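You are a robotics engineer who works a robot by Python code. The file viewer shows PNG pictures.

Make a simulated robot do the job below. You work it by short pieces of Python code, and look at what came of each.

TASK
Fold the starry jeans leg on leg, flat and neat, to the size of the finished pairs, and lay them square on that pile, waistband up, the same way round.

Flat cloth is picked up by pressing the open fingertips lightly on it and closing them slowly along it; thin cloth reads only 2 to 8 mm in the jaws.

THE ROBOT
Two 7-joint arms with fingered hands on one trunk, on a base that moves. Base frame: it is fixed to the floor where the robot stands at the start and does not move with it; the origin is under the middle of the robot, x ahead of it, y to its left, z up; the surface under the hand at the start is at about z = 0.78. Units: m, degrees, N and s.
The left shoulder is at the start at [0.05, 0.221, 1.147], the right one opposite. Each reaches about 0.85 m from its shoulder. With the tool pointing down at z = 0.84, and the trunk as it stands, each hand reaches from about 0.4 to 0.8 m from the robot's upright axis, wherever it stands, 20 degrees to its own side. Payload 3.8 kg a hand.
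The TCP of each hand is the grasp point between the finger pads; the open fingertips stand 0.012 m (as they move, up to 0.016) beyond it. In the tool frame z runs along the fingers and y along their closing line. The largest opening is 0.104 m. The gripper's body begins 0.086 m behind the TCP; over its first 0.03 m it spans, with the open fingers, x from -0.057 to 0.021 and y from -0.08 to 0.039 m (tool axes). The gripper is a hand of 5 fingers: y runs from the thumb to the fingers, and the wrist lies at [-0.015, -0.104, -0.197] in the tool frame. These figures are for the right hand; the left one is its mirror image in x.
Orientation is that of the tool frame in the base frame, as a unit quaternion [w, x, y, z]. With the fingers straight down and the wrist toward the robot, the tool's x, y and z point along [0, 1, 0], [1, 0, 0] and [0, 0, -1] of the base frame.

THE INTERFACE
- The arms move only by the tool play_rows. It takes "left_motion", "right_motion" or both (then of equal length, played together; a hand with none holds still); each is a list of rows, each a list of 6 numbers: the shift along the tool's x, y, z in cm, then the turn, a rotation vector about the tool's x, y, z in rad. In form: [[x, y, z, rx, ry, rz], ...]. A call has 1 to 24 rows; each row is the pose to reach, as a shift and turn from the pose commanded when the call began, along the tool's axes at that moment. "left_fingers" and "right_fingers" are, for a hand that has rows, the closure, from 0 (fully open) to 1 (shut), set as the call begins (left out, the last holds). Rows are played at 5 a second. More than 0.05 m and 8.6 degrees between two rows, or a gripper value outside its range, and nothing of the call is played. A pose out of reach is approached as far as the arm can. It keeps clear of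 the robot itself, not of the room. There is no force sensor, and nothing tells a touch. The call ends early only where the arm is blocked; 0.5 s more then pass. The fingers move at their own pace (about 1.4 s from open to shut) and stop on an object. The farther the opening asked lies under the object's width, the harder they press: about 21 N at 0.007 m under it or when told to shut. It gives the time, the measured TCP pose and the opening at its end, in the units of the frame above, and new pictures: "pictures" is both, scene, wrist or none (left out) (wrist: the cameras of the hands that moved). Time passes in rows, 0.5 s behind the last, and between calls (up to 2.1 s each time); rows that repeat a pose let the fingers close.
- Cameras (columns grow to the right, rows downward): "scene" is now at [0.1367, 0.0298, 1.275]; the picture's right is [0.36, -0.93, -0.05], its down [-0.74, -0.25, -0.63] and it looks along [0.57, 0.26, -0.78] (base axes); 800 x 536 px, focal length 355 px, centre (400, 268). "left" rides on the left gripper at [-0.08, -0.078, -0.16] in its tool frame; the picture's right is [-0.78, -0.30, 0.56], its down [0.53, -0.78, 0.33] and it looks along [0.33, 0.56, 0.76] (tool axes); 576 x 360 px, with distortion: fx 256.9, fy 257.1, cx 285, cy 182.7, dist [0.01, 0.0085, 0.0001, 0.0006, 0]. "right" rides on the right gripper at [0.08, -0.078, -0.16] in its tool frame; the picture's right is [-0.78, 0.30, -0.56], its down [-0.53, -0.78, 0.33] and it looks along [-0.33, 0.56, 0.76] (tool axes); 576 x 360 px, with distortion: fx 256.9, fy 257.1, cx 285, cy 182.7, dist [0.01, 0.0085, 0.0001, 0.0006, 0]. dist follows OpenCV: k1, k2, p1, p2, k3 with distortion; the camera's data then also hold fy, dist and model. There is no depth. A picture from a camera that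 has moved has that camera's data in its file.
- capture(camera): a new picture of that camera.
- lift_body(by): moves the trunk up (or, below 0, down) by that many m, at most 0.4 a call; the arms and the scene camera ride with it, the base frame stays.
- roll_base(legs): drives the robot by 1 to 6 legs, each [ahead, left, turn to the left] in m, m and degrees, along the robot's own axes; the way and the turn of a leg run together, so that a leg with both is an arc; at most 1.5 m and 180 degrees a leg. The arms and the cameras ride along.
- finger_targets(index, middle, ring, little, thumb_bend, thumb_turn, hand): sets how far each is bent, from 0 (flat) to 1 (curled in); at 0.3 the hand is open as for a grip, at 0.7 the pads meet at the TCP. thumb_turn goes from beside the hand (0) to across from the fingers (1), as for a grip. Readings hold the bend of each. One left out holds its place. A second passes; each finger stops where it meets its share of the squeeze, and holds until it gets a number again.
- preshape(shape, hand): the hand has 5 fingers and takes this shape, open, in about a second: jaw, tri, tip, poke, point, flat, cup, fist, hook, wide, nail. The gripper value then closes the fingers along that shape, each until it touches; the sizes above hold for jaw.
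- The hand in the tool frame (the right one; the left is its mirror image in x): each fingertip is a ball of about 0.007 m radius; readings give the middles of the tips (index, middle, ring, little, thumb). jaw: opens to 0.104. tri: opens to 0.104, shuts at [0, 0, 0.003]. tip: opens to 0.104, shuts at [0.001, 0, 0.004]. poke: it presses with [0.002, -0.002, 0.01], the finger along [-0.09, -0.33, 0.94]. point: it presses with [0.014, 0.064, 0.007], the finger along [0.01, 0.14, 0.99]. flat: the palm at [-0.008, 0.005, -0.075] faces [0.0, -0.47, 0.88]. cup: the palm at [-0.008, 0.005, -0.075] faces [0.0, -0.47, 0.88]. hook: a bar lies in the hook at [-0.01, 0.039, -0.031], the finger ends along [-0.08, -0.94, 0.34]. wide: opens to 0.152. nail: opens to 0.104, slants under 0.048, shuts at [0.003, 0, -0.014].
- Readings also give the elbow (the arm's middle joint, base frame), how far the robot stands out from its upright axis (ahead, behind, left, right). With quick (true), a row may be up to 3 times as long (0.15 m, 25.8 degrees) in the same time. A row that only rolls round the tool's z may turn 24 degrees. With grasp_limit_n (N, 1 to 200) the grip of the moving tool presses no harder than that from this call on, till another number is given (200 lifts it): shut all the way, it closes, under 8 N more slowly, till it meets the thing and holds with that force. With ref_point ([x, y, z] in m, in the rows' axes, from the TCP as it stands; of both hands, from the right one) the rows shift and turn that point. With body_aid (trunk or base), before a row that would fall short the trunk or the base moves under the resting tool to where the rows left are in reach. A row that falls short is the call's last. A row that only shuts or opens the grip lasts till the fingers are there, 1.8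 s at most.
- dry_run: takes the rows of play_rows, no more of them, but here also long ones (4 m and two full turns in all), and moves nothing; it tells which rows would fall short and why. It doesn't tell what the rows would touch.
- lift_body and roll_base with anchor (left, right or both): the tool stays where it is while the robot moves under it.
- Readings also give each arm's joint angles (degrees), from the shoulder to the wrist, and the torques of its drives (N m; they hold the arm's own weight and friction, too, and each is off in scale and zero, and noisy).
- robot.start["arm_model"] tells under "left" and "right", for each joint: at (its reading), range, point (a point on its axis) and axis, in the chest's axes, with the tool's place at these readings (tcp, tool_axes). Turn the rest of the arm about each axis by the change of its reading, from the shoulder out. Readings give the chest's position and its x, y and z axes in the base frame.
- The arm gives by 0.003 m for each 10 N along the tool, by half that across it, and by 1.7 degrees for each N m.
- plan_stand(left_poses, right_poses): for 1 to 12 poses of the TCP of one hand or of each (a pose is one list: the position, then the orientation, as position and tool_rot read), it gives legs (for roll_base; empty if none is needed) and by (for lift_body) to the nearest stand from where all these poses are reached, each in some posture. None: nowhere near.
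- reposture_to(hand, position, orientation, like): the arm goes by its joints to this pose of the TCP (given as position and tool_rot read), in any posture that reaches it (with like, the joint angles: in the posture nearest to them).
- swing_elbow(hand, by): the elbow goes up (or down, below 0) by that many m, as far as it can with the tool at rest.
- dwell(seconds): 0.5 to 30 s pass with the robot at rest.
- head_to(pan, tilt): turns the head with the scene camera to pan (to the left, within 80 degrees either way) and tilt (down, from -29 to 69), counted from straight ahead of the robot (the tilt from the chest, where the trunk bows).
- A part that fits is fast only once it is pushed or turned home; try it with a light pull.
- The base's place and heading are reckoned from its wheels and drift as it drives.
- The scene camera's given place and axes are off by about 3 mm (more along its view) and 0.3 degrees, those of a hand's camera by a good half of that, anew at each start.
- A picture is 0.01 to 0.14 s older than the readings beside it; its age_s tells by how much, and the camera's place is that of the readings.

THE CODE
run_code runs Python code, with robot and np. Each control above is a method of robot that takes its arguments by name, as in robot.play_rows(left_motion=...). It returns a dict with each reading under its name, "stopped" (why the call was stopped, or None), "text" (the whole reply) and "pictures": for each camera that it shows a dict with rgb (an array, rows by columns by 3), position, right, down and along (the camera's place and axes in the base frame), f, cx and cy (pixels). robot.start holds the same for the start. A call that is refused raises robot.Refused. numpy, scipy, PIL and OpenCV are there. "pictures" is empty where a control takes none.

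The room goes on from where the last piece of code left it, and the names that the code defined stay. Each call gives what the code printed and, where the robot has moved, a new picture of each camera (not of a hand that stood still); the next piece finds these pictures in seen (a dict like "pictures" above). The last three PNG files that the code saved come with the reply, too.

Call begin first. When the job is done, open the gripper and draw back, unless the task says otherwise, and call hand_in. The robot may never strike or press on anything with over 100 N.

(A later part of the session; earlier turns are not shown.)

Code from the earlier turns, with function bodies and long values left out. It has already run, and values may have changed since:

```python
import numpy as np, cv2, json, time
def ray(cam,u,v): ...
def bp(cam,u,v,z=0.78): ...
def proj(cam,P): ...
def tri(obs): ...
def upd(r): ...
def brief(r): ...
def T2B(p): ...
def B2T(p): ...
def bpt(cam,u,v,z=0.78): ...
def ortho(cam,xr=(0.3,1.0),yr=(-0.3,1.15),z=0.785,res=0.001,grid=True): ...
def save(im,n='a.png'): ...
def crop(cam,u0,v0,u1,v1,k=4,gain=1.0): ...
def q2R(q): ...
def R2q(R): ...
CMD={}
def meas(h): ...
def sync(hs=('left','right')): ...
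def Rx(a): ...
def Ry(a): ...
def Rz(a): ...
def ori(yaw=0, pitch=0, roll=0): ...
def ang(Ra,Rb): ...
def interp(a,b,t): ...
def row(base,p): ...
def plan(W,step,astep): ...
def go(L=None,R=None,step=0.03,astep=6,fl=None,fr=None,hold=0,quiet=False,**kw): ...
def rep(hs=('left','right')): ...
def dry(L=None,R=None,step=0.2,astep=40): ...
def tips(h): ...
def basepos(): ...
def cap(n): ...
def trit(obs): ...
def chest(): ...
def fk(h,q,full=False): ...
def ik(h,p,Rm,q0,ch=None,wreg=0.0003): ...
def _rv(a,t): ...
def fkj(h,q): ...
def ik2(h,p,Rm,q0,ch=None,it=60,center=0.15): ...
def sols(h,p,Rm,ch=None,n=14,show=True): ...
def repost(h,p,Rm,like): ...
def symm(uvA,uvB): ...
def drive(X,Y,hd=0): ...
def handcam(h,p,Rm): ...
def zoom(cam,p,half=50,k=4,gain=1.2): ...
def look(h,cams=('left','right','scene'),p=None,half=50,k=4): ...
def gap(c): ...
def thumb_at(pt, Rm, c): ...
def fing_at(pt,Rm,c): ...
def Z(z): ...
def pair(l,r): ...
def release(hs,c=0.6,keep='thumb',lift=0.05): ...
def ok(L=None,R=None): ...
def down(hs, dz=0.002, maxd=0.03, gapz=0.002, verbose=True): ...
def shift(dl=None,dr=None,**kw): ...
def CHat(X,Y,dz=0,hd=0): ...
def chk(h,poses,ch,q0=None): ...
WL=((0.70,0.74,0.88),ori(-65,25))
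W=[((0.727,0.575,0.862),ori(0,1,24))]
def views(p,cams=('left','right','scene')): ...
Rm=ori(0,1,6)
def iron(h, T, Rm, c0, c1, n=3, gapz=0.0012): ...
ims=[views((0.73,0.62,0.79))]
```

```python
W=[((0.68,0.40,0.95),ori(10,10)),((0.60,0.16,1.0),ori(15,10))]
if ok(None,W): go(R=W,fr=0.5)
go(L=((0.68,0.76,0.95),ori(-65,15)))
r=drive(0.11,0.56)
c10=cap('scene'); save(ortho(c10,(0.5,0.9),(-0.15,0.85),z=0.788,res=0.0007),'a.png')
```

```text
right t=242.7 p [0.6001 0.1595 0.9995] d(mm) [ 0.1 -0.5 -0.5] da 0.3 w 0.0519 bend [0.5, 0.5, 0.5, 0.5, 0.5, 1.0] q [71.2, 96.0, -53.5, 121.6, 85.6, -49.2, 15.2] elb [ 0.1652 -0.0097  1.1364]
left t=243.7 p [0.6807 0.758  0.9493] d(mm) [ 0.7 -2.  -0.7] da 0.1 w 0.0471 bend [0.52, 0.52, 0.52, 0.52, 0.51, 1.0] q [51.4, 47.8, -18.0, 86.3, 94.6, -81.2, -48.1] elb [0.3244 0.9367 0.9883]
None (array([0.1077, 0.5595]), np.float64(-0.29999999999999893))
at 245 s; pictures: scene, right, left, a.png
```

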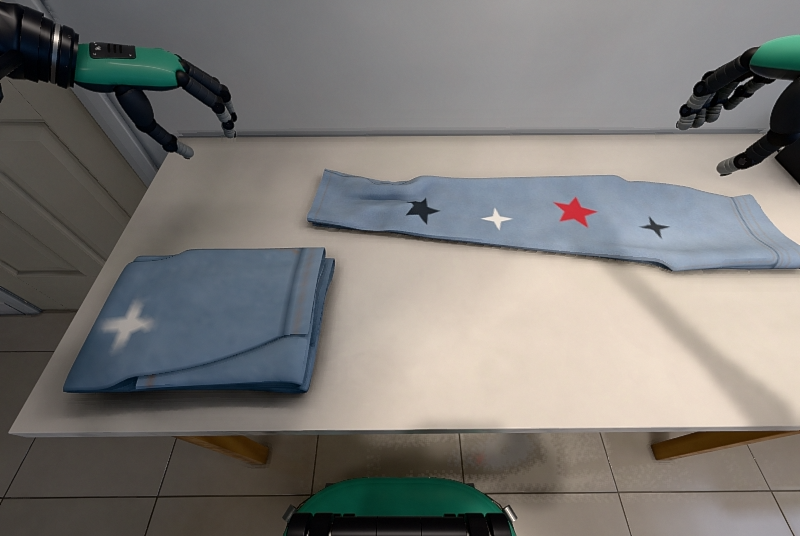

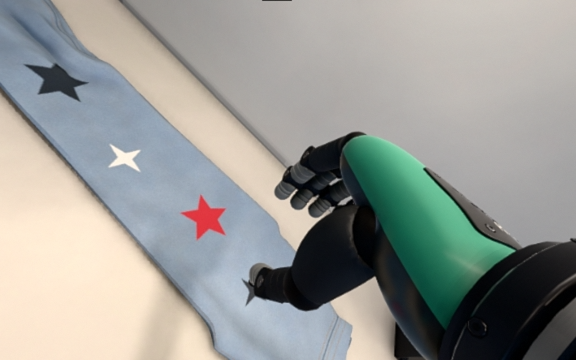

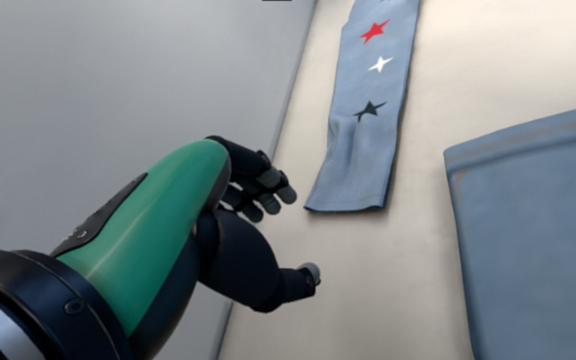

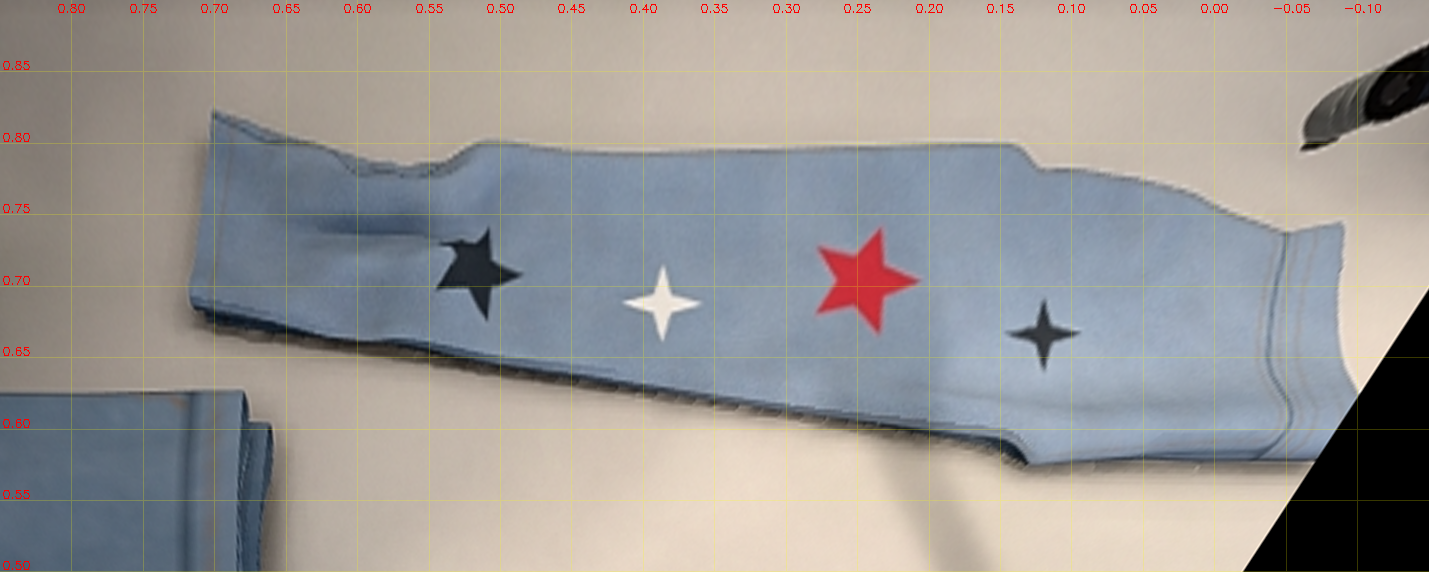

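```python
Rm=ori(0,0,7)
go(R=[((0.70,0.45,0.90),Rm)])
p=thumb_at((0.683,0.585,0.825),Rm,0.36); go(R=(p,Rm),fr=0.36,hold=1,grasp_limit_n=200)
p=p.copy(); p[2]=0.803; go(R=(p,Rm),step=0.008); p=p.copy(); p[2]=0.7925; go(R=(p,Rm),step=0.003,hold=1)
ims=[views((0.73,0.6,0.79))]
for cc in (0.27,0.18,0.10):
    p=thumb_at((0.683,0.585,0.8),Rm,cc); p[2]=0.7925
    go(R=(p,Rm),fr=cc,step=0.003); print(tips('right')[[0,1,4]])
ims.append(views((0.73,0.6,0.79)))
shift(None,(0,0,0.05),step=0.01); ims.append(views((0.73,0.6,0.79))); save(np.vstack(ims))
```

```text
right t=247.8 p [0.6982 0.4512 0.9007] d(mm) [-1.8  1.2  0.7] da 0.5 w 0.0519 bend [0.5, 0.5, 0.5, 0.5, 0.5, 1.0] q [74.0, 40.8, -63.2, 102.7, 46.0, -76.3, 57.2] elb [0.3871 0.166  1.0301]
right t=249.6 p [0.7205 0.5864 0.8269] d(mm) [-2.8  1.6 -0.4] da 0.5 w 0.0644 bend [0.45, 0.45, 0.44, 0.44, 0.46, 0.99] q [73.6, 17.1, -72.3, 82.6, 34.2, -72.1, 65.2] elb [0.4282 0.2786 1.0042]
right t=250.8 p [0.7224 0.5853 0.8032] d(mm) [-0.9  0.6  0.2] da 0.5 w 0.0644 bend [0.45, 0.45, 0.44, 0.44, 0.46, 0.99] q [71.6, 16.7, -73.1, 80.9, 32.3, -69.6, 65.6] elb [0.4281 0.2796 0.9962]
right t=252.3 p [0.723  0.5853 0.7971] d(mm) [-0.3  0.6  4.6] da 0.8 w 0.069 bend [0.45, 0.45, 0.44, 0.44, 0.42, 0.99] q [70.9, 16.5, -73.3, 80.1, 31.4, -68.4, 65.7] elb [0.4269 0.2817 0.9937]
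right t=253.1 p [0.7265 0.5865 0.7951] d(mm) [-1.4  1.8  2.6] da 0.8 w 0.0738 bend [0.41, 0.43, 0.41, 0.42, 0.42, 0.99] q [71.1, 16.1, -73.2, 79.0, 31.5, -68.0, 65.3] elb [0.4272 0.2826 0.9908]
[[0.7717 0.5929 0.7918]
 [0.7699 0.5767 0.7915]
 [0.6801 0.5859 0.7912]]
right t=254.0 p [0.7328 0.5852 0.7962] d(mm) [0.4 0.5 3.7] da 0.9 w 0.0844 bend [0.36, 0.38, 0.4, 0.42, 0.38, 0.98] q [71.3, 15.6, -73.0, 77.7, 31.6, -67.4, 64.6] elb [0.4251 0.2832 0.991 ]
[[0.7832 0.5926 0.7938]
 [0.7805 0.5748 0.7924]
 [0.6853 0.5859 0.7926]]
right t=254.9 p [0.7337 0.5872 0.7966] d(mm) [-2.8  2.5  4.1] da 0.9 w 0.0935 bend [0.33, 0.36, 0.34, 0.36, 0.33, 0.97] q [71.5, 15.0, -72.9, 76.6, 31.7, -67.0, 64.2] elb [0.424  0.2886 0.9924]
[[0.7887 0.5939 0.7944]
 [0.7851 0.5777 0.7918]
 [0.678  0.587  0.7925]]
right t=256.5 p [0.7354 0.5852 0.8418] d(mm) [-1.1  0.5 -0.7] da 0.5 w 0.0912 bend [0.34, 0.34, 0.34, 0.36, 0.36, 0.98] q [75.5, 16.0, -71.2, 80.0, 35.8, -72.3, 63.0] elb [0.4341 0.2832 1.0108]
at 257 s; pictures: scene, right, a.png
```

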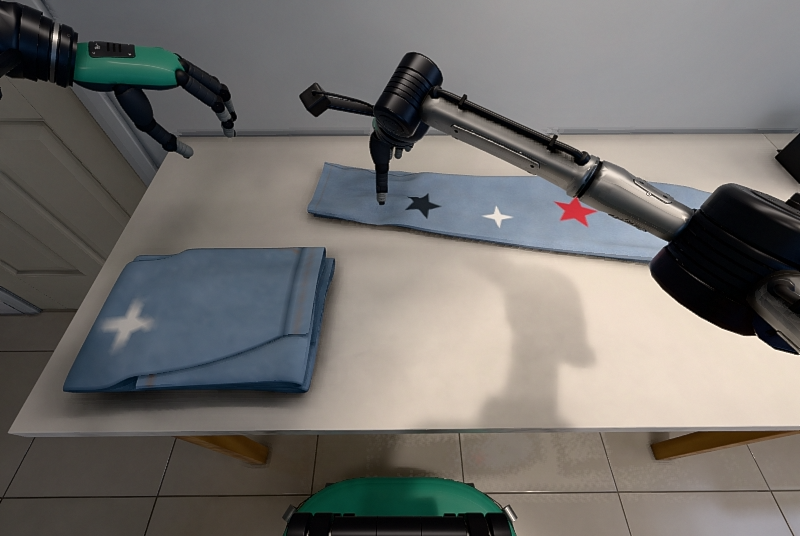

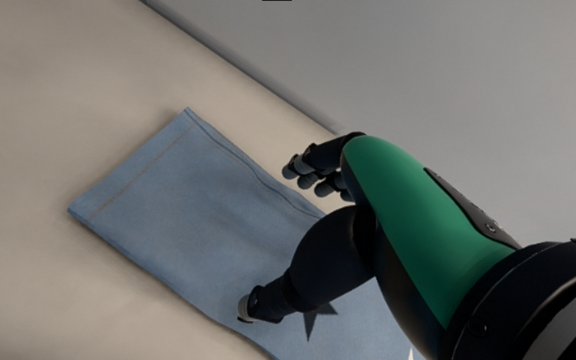

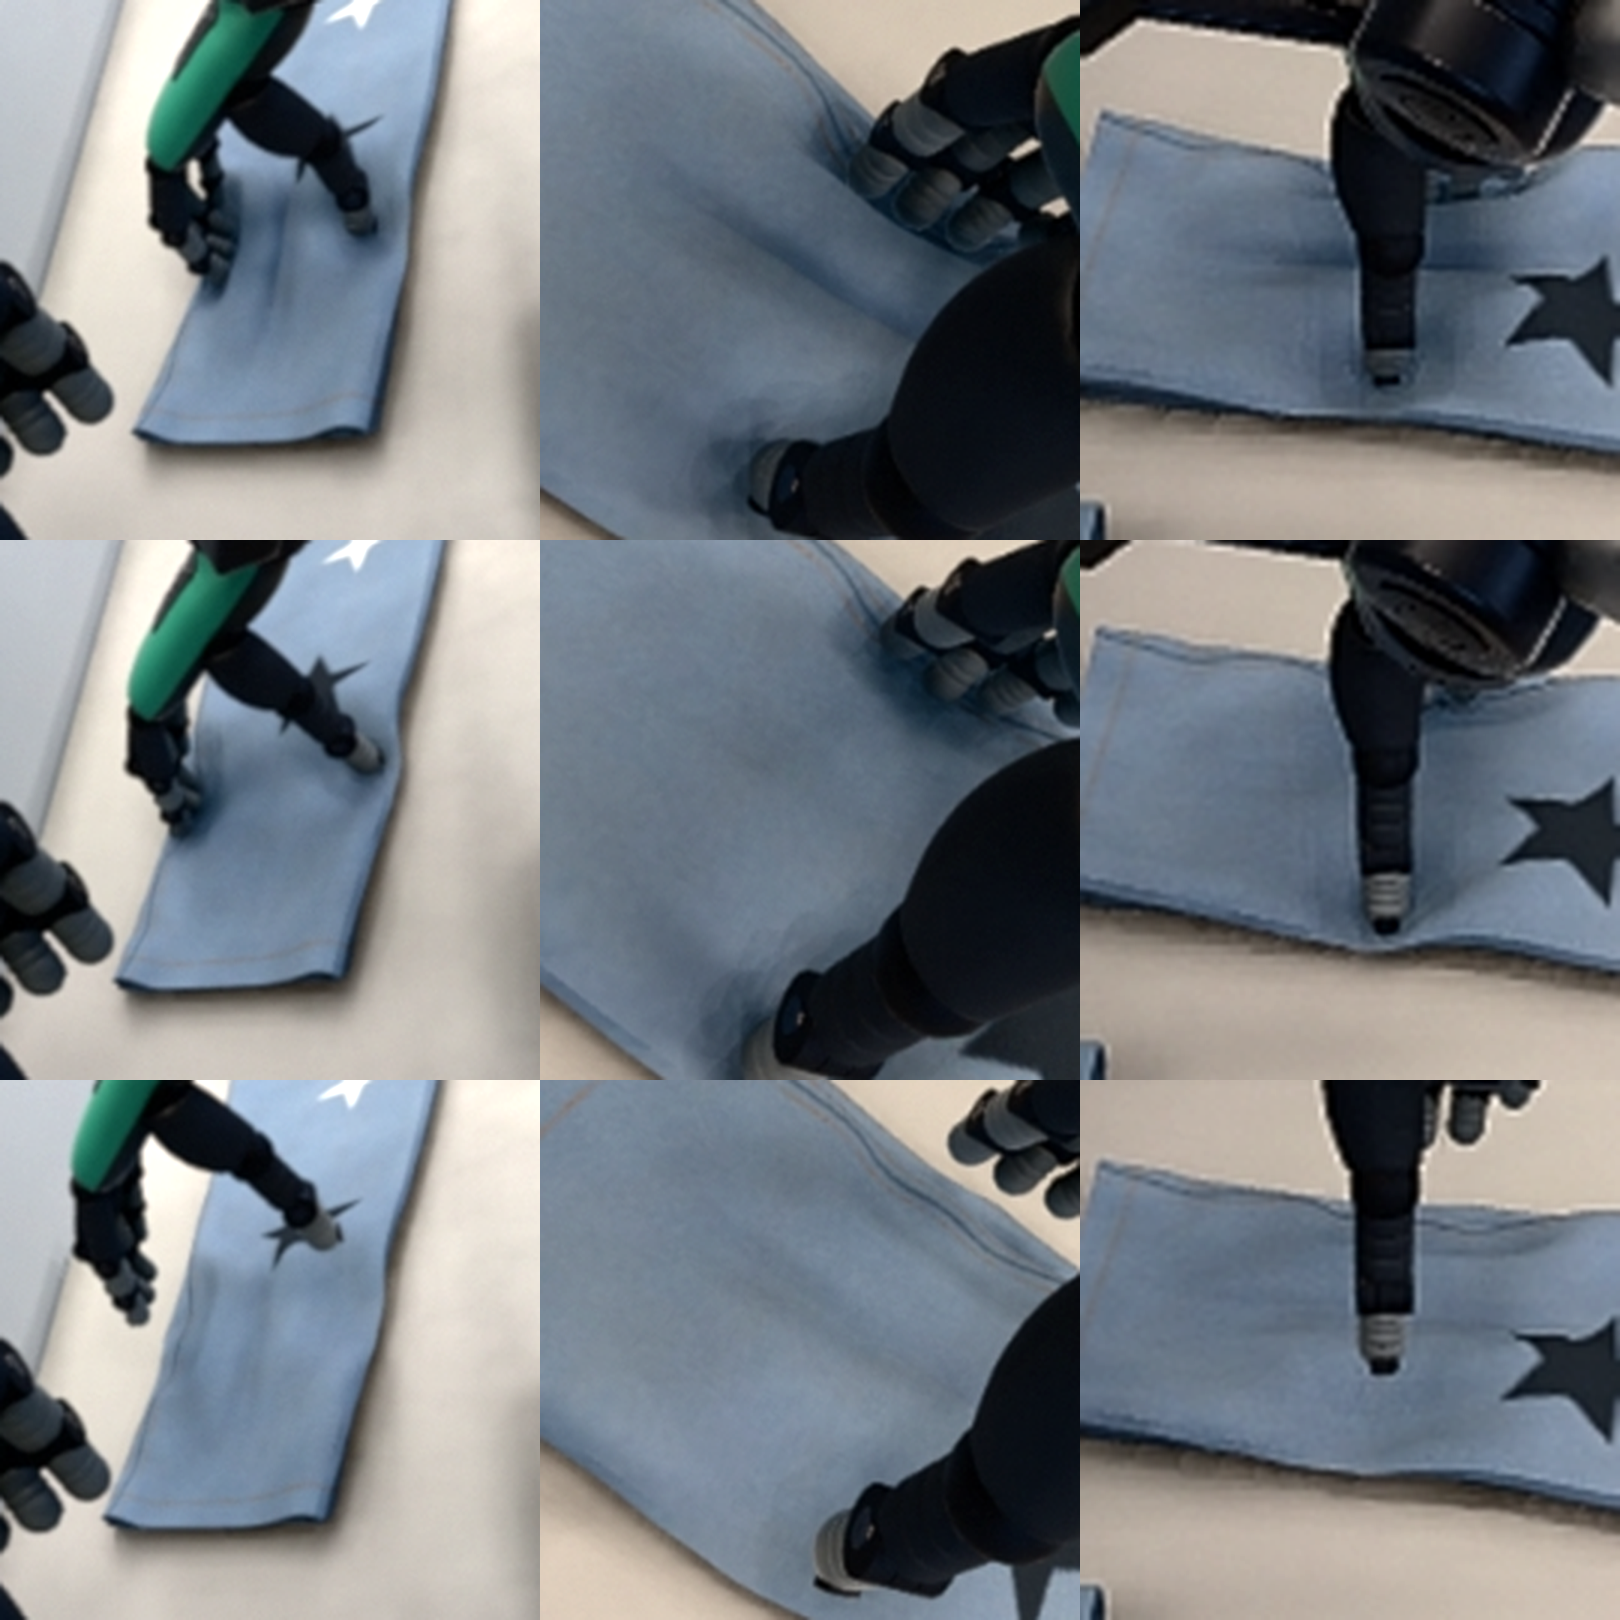

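```python
W=[((0.66,0.50,0.90),ori(30,15)),((0.62,0.56,0.86),ori(55,30))]
if ok(None,W): go(R=W,fr=0.8)
sc=cap('scene'); cl=cap('left'); cr=cap('right')
save(np.hstack([ortho(c_,(0.63,0.87),(0.55,0.78),z=0.788,res=0.0005) for c_ in (sc,cl,cr)]))
```

```text
right t=259.2 p [0.6187 0.5606 0.8593] d(mm) [-1.3  0.6 -0.7] da 0.5 w 0.0205 bend [0.62, 0.62, 0.62, 0.62, 0.63, 1.0] q [67.3, 52.0, -78.4, 114.1, 50.3, -18.8, 17.1] elb [0.3401 0.123  1.0175]
at 259 s; pictures: scene, right, a.png
```

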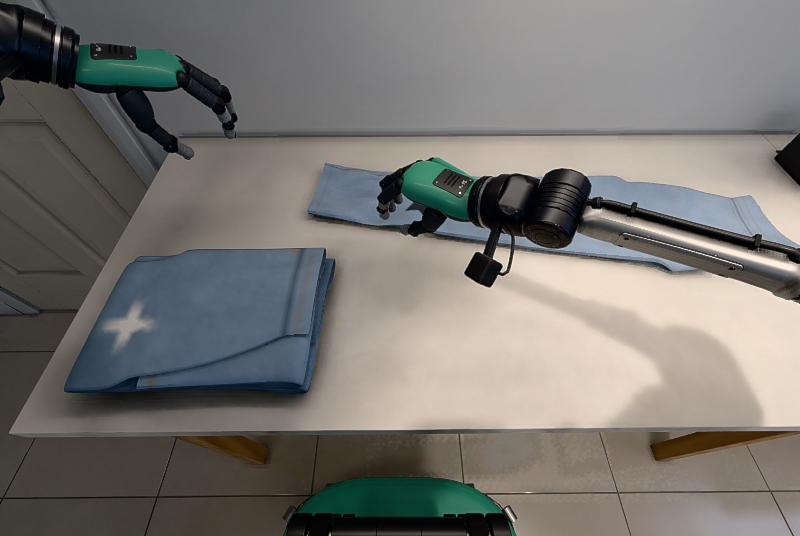

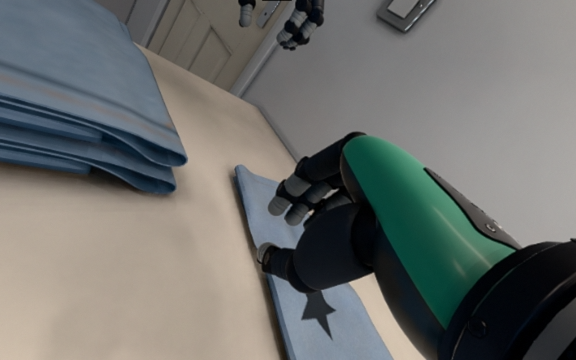

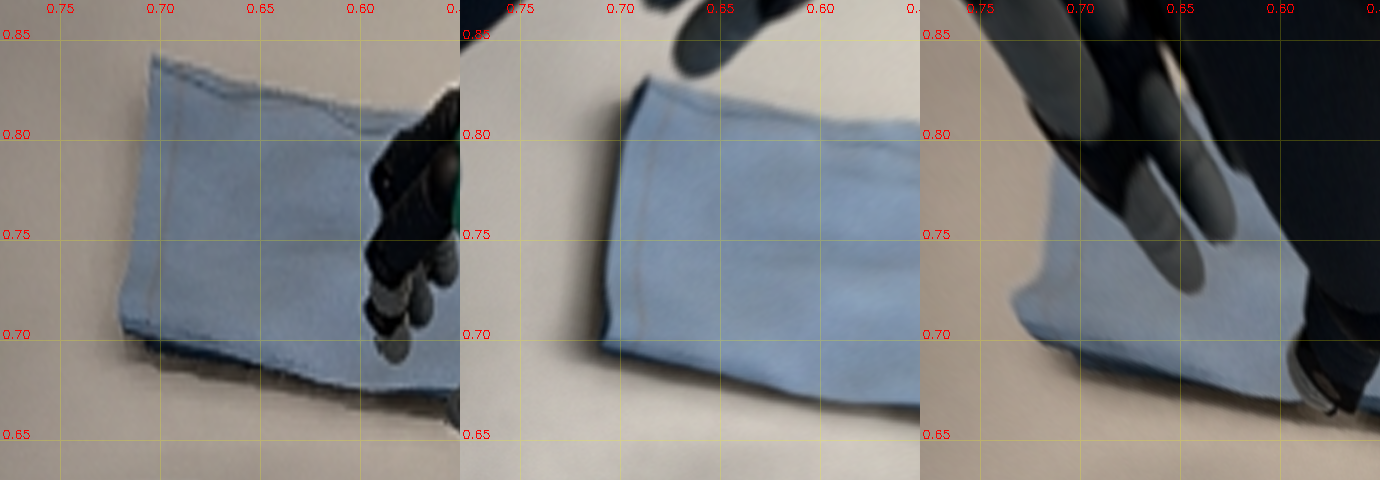

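```python
Rh=ori(-92,4,0)
go(R=((0.60,0.55,0.87),ori(45,30)))
W=[((0.74,0.70,0.88),ori(-85,8)),((0.758,0.682,0.815),Rh)]
if ok(W,None):
    go(L=W,fl=0.45)
    go(L=((0.758,0.682,0.7925),Rh),step=0.005,hold=1); print(tips('left'))
    ims=[views((0.76,0.68,0.79))]
    for cc in (0.62,0.78):
        go(L=(None,None),fl=cc,hold=2,grasp_limit_n=6); ims.append(views((0.76,0.68,0.79)))
    save(np.vstack(ims))
```

```text
right t=260.1 p [0.6001 0.5508 0.8694] d(mm) [ 0.1  0.8 -0.6] da 0.2 w 0.0204 bend [0.62, 0.62, 0.62, 0.62, 0.63, 1.0] q [51.3, 52.4, -63.6, 124.5, 25.5, -32.6, 37.2] elb [0.3075 0.1214 0.9791]
left t=262.3 p [0.7584 0.6837 0.8143] d(mm) [ 0.4  1.7 -0.7] da 0.3 w 0.0556 bend [0.48, 0.48, 0.48, 0.48, 0.5, 1.0] q [78.6, 10.6, -39.4, 24.5, 81.3, -85.8, -88.8] elb [0.4498 0.8157 1.0398]
left t=263.8 p [0.7581 0.6818 0.7946] d(mm) [ 0.1 -0.2  2.1] da 0.2 w 0.0561 bend [0.48, 0.48, 0.48, 0.48, 0.5, 1.0] q [80.7, 7.2, -39.2, 15.0, 80.9, -83.8, -94.4] elb [0.455  0.7975 1.0506]
[[0.7508 0.6473 0.7931]
 [0.7675 0.6455 0.7938]
 [0.7844 0.6448 0.7962]
 [0.7989 0.6425 0.809 ]
 [0.7601 0.7187 0.7888]]
left t=265.1 p [0.7579 0.6797 0.7936] d(mm) [-0.1 -2.3  1.1] da 0.5 w 0.0393 bend [0.56, 0.54, 0.58, 0.58, 0.56, 1.0] q [80.4, 7.4, -39.1, 15.4, 81.0, -83.8, -94.3] elb [0.4531 0.7971 1.0483]
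left t=266.4 p [0.7568 0.6812 0.7949] d(mm) [-1.2 -0.8  2.4] da 0.7 w 0.0273 bend [0.6, 0.58, 0.63, 0.63, 0.6, 1.0] q [80.4, 7.4, -39.0, 15.4, 81.1, -83.8, -94.3] elb [0.4561 0.8002 1.0506]
at 266 s; pictures: scene, right, left, a.png
```

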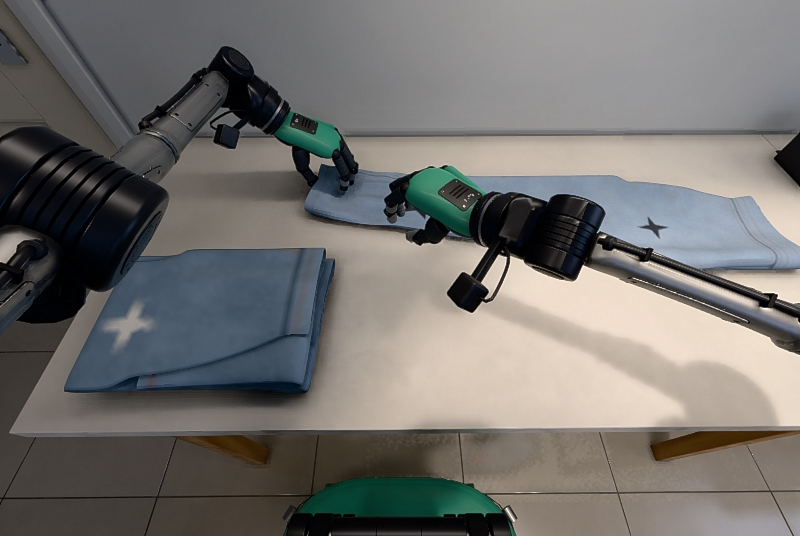

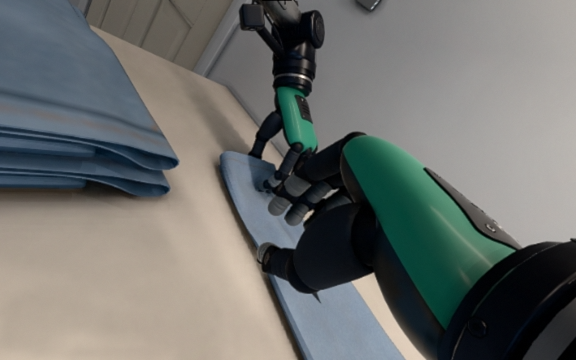

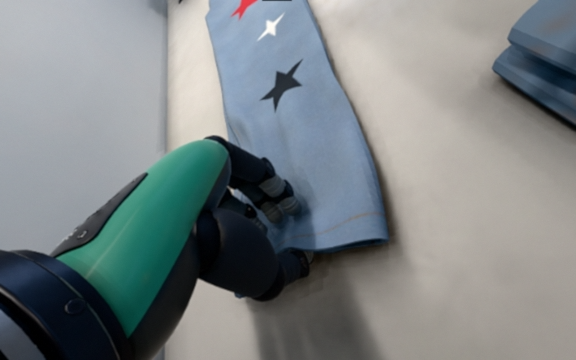

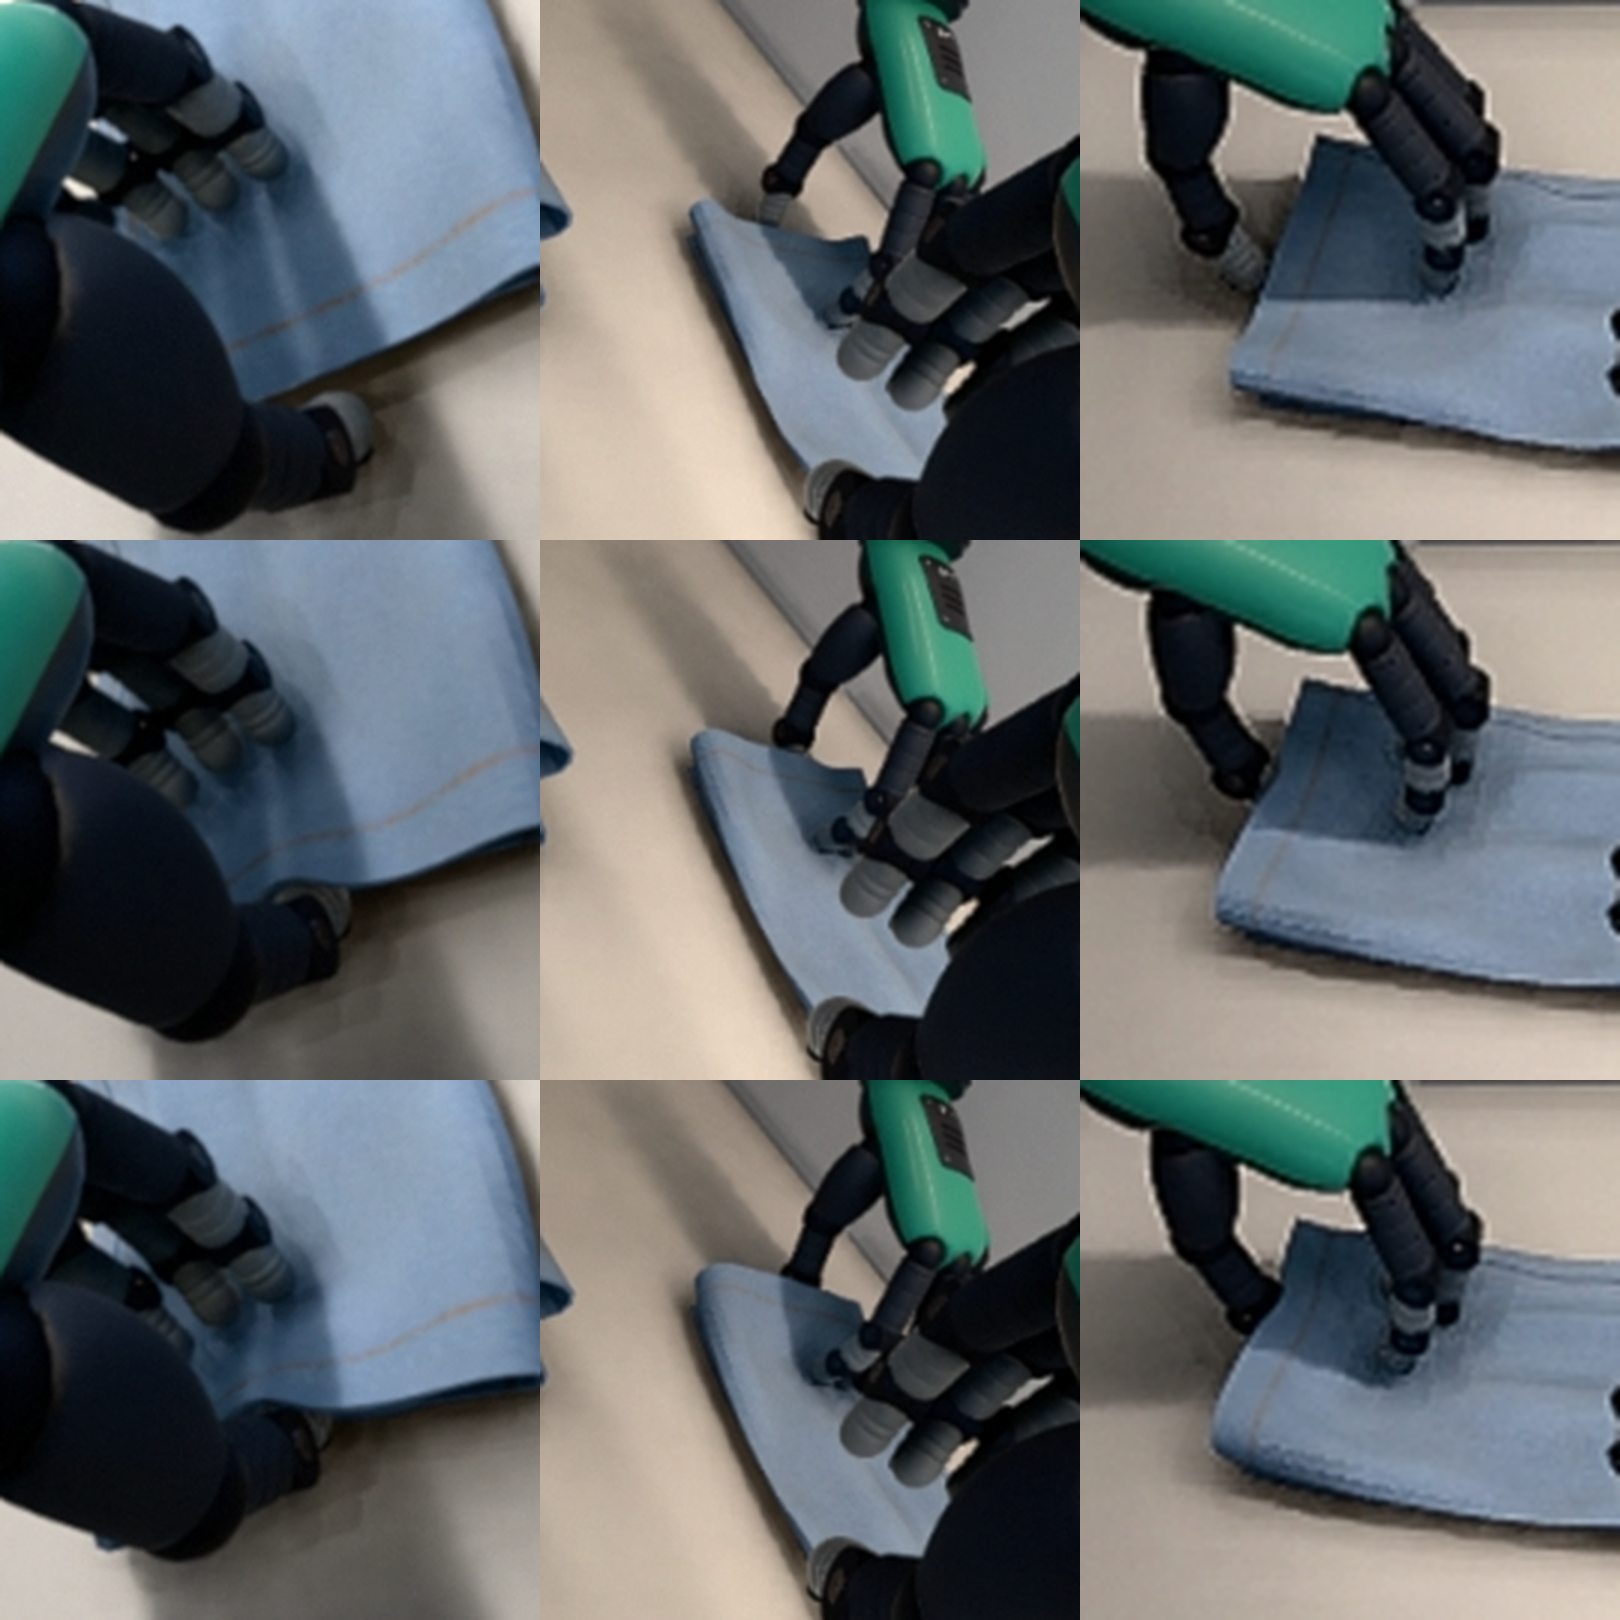

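```python
go(L=((0.758,0.682,0.795),ori(-92,10)),fl=1.0,hold=5,grasp_limit_n=6); ims=[views((0.76,0.68,0.79))]
go(L=((0.756,0.672,0.835),ori(-92,15)),step=0.007,hold=1); ims.append(views((0.76,0.67,0.82)))
save(np.vstack(ims))
```

```text
left t=267.3 p [0.7573 0.6829 0.7951] d(mm) [-0.7  0.9  0.1] da 2.9 w 0.0227 bend [0.63, 0.61, 0.64, 0.65, 0.61, 1.0] q [80.6, 7.5, -37.5, 13.5, 82.5, -84.2, -96.6] elb [0.455  0.7969 1.0502]
left t=269.2 p [0.7538 0.6702 0.8328] d(mm) [-2.2 -1.8 -2.2] da 3.2 w 0.0001 bend [0.68, 0.71, 0.71, 0.72, 0.7, 1.0] q [76.6, 12.9, -37.4, 29.1, 87.7, -86.9, -87.8] elb [0.4432 0.8279 1.0318]
at 269 s; pictures: scene, left, a.png
```

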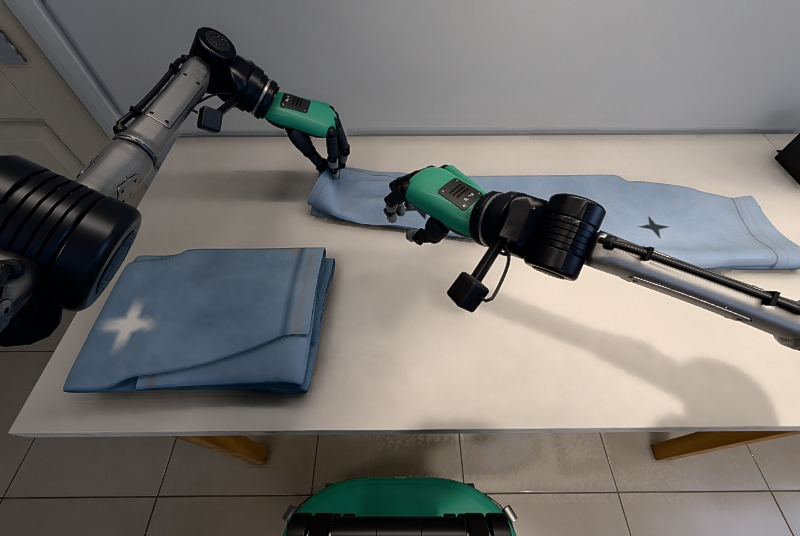

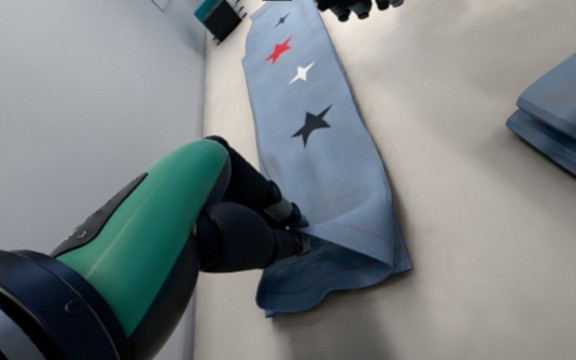

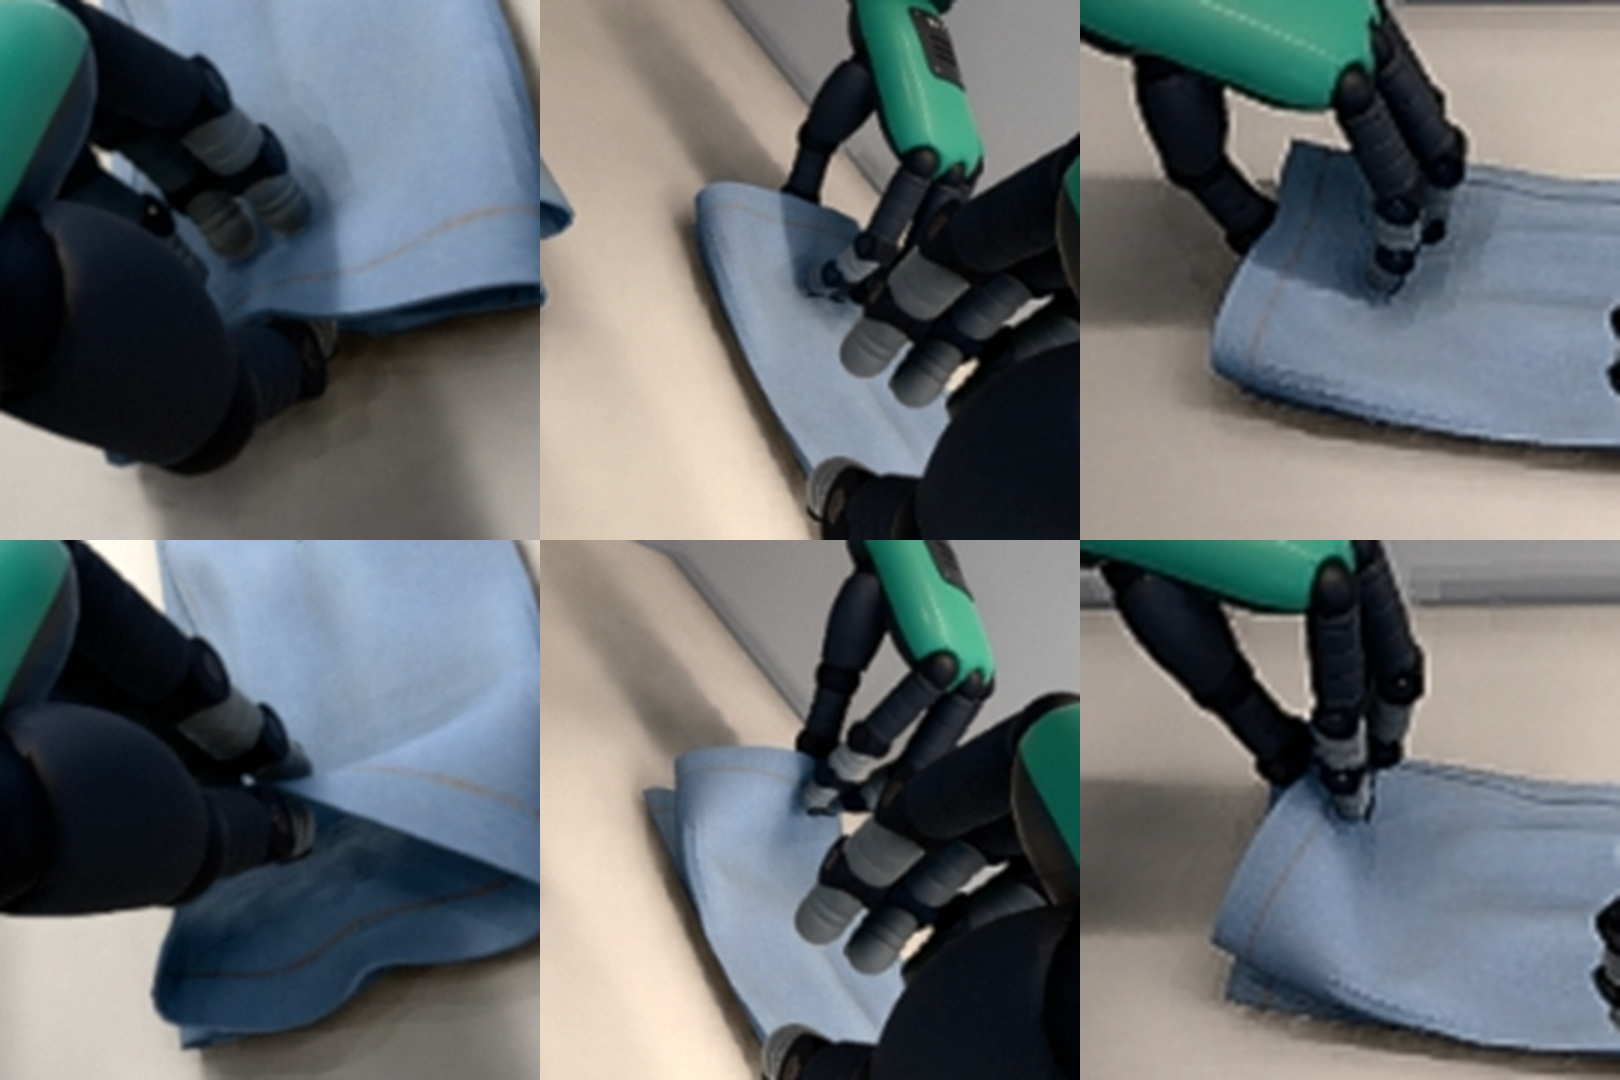

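```python
sync(['left'])
go(L=[((0.756,0.695,0.815),ori(-88,8)),((0.756,0.705,0.802),ori(-88,8))],step=0.006,hold=1)
release(['left'],0.7,keep='fing',lift=0)
shift((-0.005,0.02,0.008),None,step=0.006); shift((-0.02,0,0.04),None,step=0.01)
sc=cap('scene'); cl=cap('left'); cr=cap('right')
save(np.hstack([ortho(c_,(0.63,0.87),(0.5,0.78),z=0.788,res=0.0005) for c_ in (sc,cl)])); print(chest())
```

```text
left t=271.4 p [0.7573 0.7043 0.8014] d(mm) [ 1.3 -0.7 -0.6] da 0.3 w 0.0001 bend [0.69, 0.71, 0.71, 0.72, 0.7, 1.0] q [74.3, 15.4, -37.7, 29.3, 85.4, -84.1, -88.0] elb [0.4409 0.8381 1.0193]
left t=273.9 p [0.7516 0.7406 0.8104] d(mm) [1.1 0.6 0.4] da 0.3 w 0.0314 bend [0.59, 0.58, 0.58, 0.58, 0.58, 1.0] q [73.3, 19.6, -36.3, 32.3, 85.8, -87.0, -88.5] elb [0.4309 0.86   1.0179]
left t=275.2 p [0.7301 0.7401 0.8495] d(mm) [-0.4  0.1 -0.5] da 0.2 w 0.0314 bend [0.59, 0.58, 0.58, 0.58, 0.58, 1.0] q [68.0, 26.3, -34.0, 51.5, 87.1, -89.8, -77.3] elb [0.4148 0.8918 1.002 ]
(array([0.1293, 0.5588, 1.1283]), array([[ 0.9855,  0.0064,  0.1694],
       [-0.0063,  1.    , -0.001 ],
       [-0.1695,  0.    ,  0.9855]]))
at 275 s; pictures: scene, left, a.png
```

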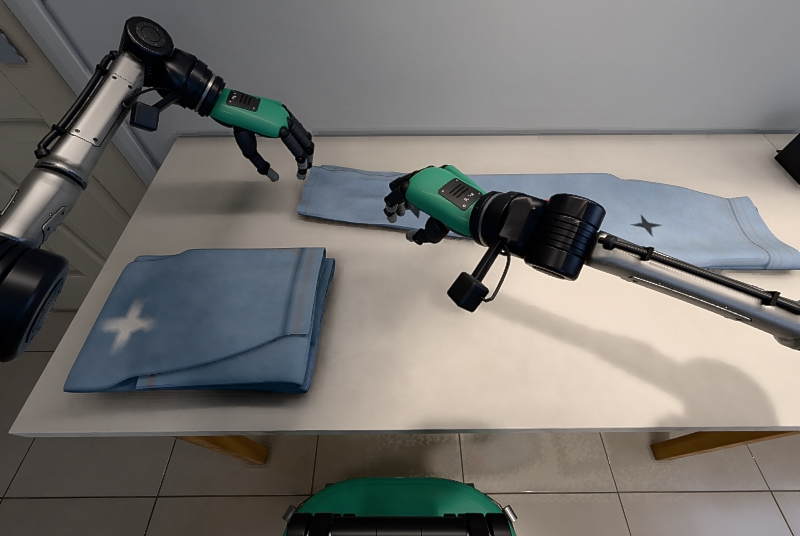

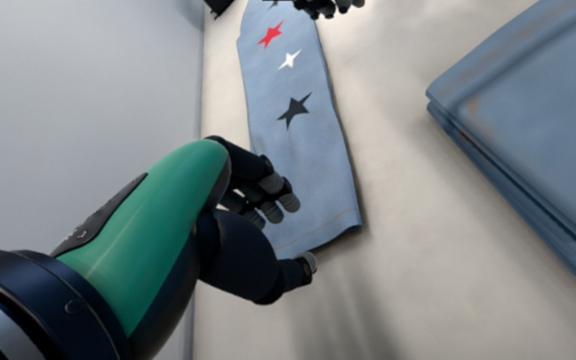

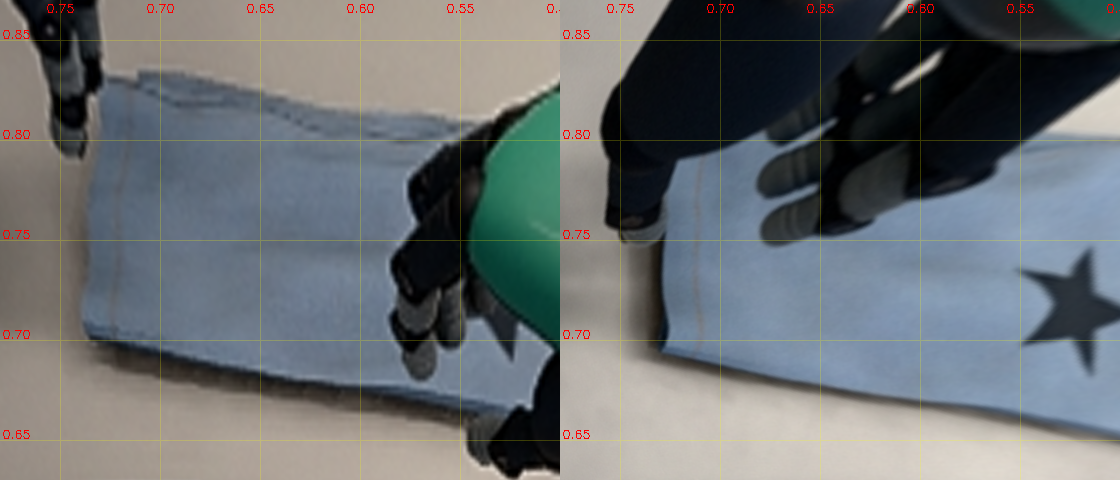

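```python
go(L=((0.70,0.80,0.93),ori(-75,15)),R=((0.55,0.30,0.97),ori(25,20)))
go(R=((0.56,0.12,1.0),ori(15,15)))
c11=cap('scene'); save(ortho(c11,(0.5,0.9),(-0.15,0.85),z=0.788,res=0.0007),'a.png')
save(crop(c11,280,140,800,290,3),'b.png')
```

```text
left t=277.7 p [0.7004 0.8015 0.9297] d(mm) [ 0.4  1.5 -0.3] da 0.4 w 0.0314 bend [0.59, 0.58, 0.58, 0.58, 0.58, 1.0] q [58.5, 40.2, -21.8, 72.6, 94.6, -88.5, -60.9] elb [0.3649 0.959  0.9938]
right t=277.7 p [0.5479 0.303  0.9701] d(mm) [-2.1  3.   0.1] da 0.0 w 0.0204 bend [0.62, 0.62, 0.62, 0.62, 0.63, 1.0] q [57.6, 108.5, -52.6, 140.7, 72.8, -23.4, 26.7] elb [0.1261 0.054  1.1838]
right t=279.4 p [0.5599 0.1201 1.001 ] d(mm) [-0.1  0.1  1. ] da 0.2 w 0.0204 bend [0.62, 0.62, 0.62, 0.62, 0.63, 1.0] q [66.2, 115.4, -58.6, 118.0, 116.1, -33.3, -17.6] elb [0.0899 0.0648 1.1909]
at 279 s; pictures: scene, right, left, a.png, b.png
```

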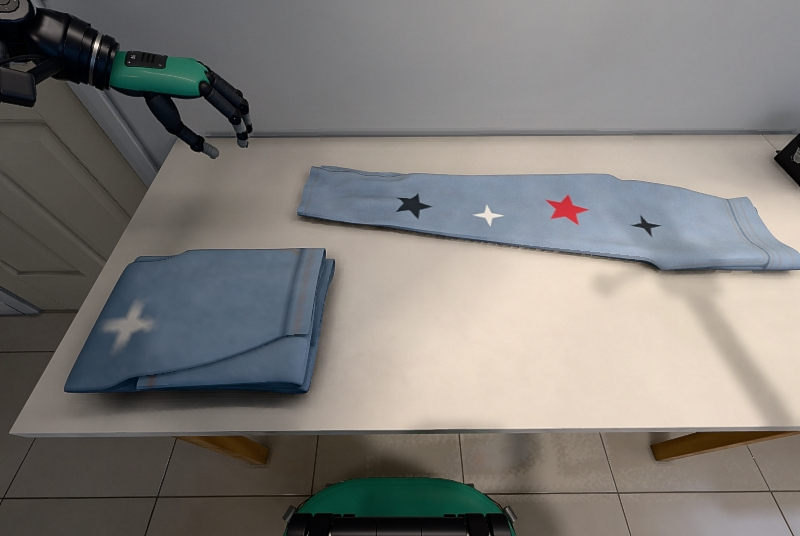

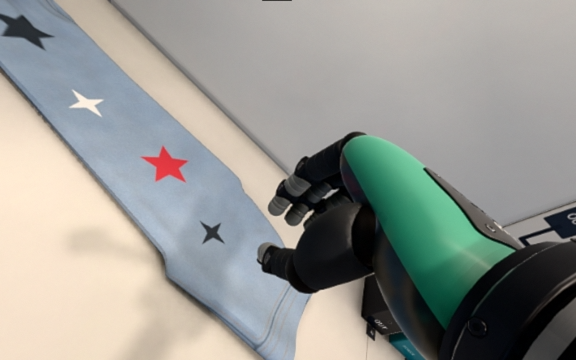

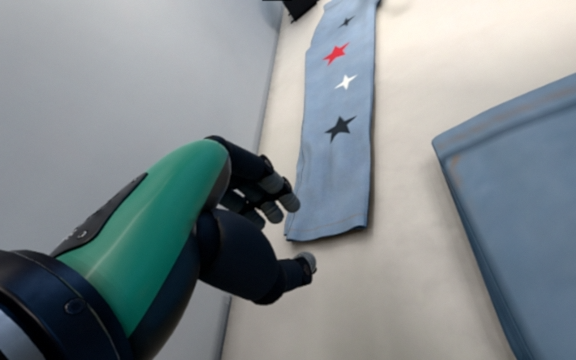

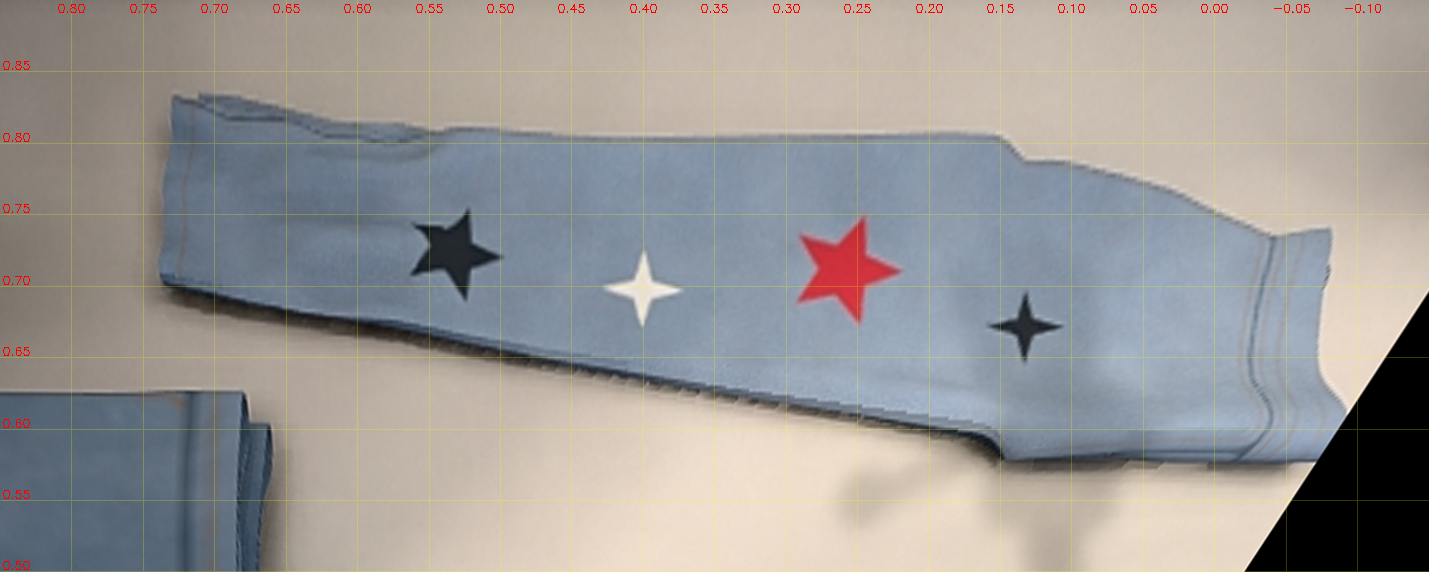

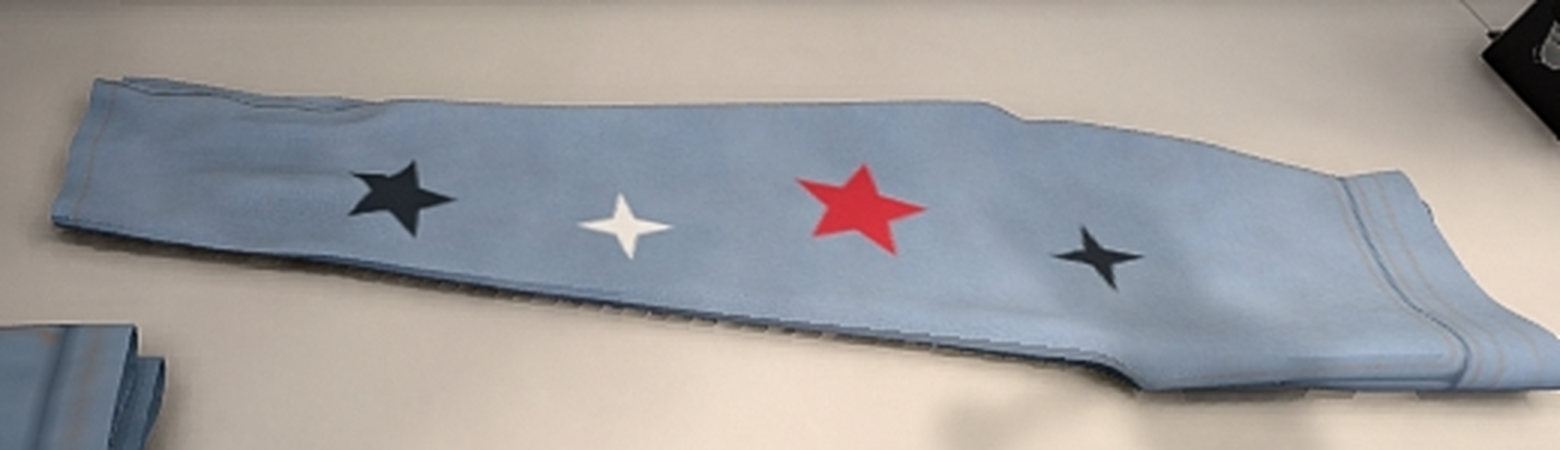

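```python
Rr=ori(28,38); c=0.4
W=[((0.60,0.45,0.92),ori(25,25)),(thumb_at((0.625,0.58,0.83),Rr,c),Rr),(thumb_at((0.63,0.58,0.795),Rr,c),Rr)]
for w in W[1:]: print(B2T(handcam('right',*w)['position']), w[0]+w[1]@np.array([-0.015,-0.104,-0.197]))
if ok(None,W): go(R=W[:2],fr=c); go(R=W[2],step=0.01)
cr=cap('right'); save(crop(cr,60,100,360,360,4,1.3))
```

```text
[0.4704 0.5894 0.9338] [0.478  0.4848 0.9466]
[0.4754 0.5894 0.8988] [0.483  0.4848 0.9116]
right t=283.5 p [0.6485 0.5946 0.855 ] d(mm) [-1.9  1.1 -0.4] da 0.5 w 0.0617 bend [0.46, 0.46, 0.46, 0.46, 0.46, 1.0] q [44.8, 34.5, -63.4, 115.3, -11.2, -44.6, 60.2] elb [0.3246 0.1932 0.9192]
right t=284.9 p [0.654  0.5934 0.8198] d(mm) [-1.4 -0.1 -0.6] da 0.5 w 0.0617 bend [0.46, 0.46, 0.46, 0.46, 0.46, 1.0] q [41.7, 33.0, -63.6, 110.2, -16.8, -39.9, 63.0] elb [0.3145 0.1998 0.9115]
at 285 s; pictures: scene, right, a.png
```

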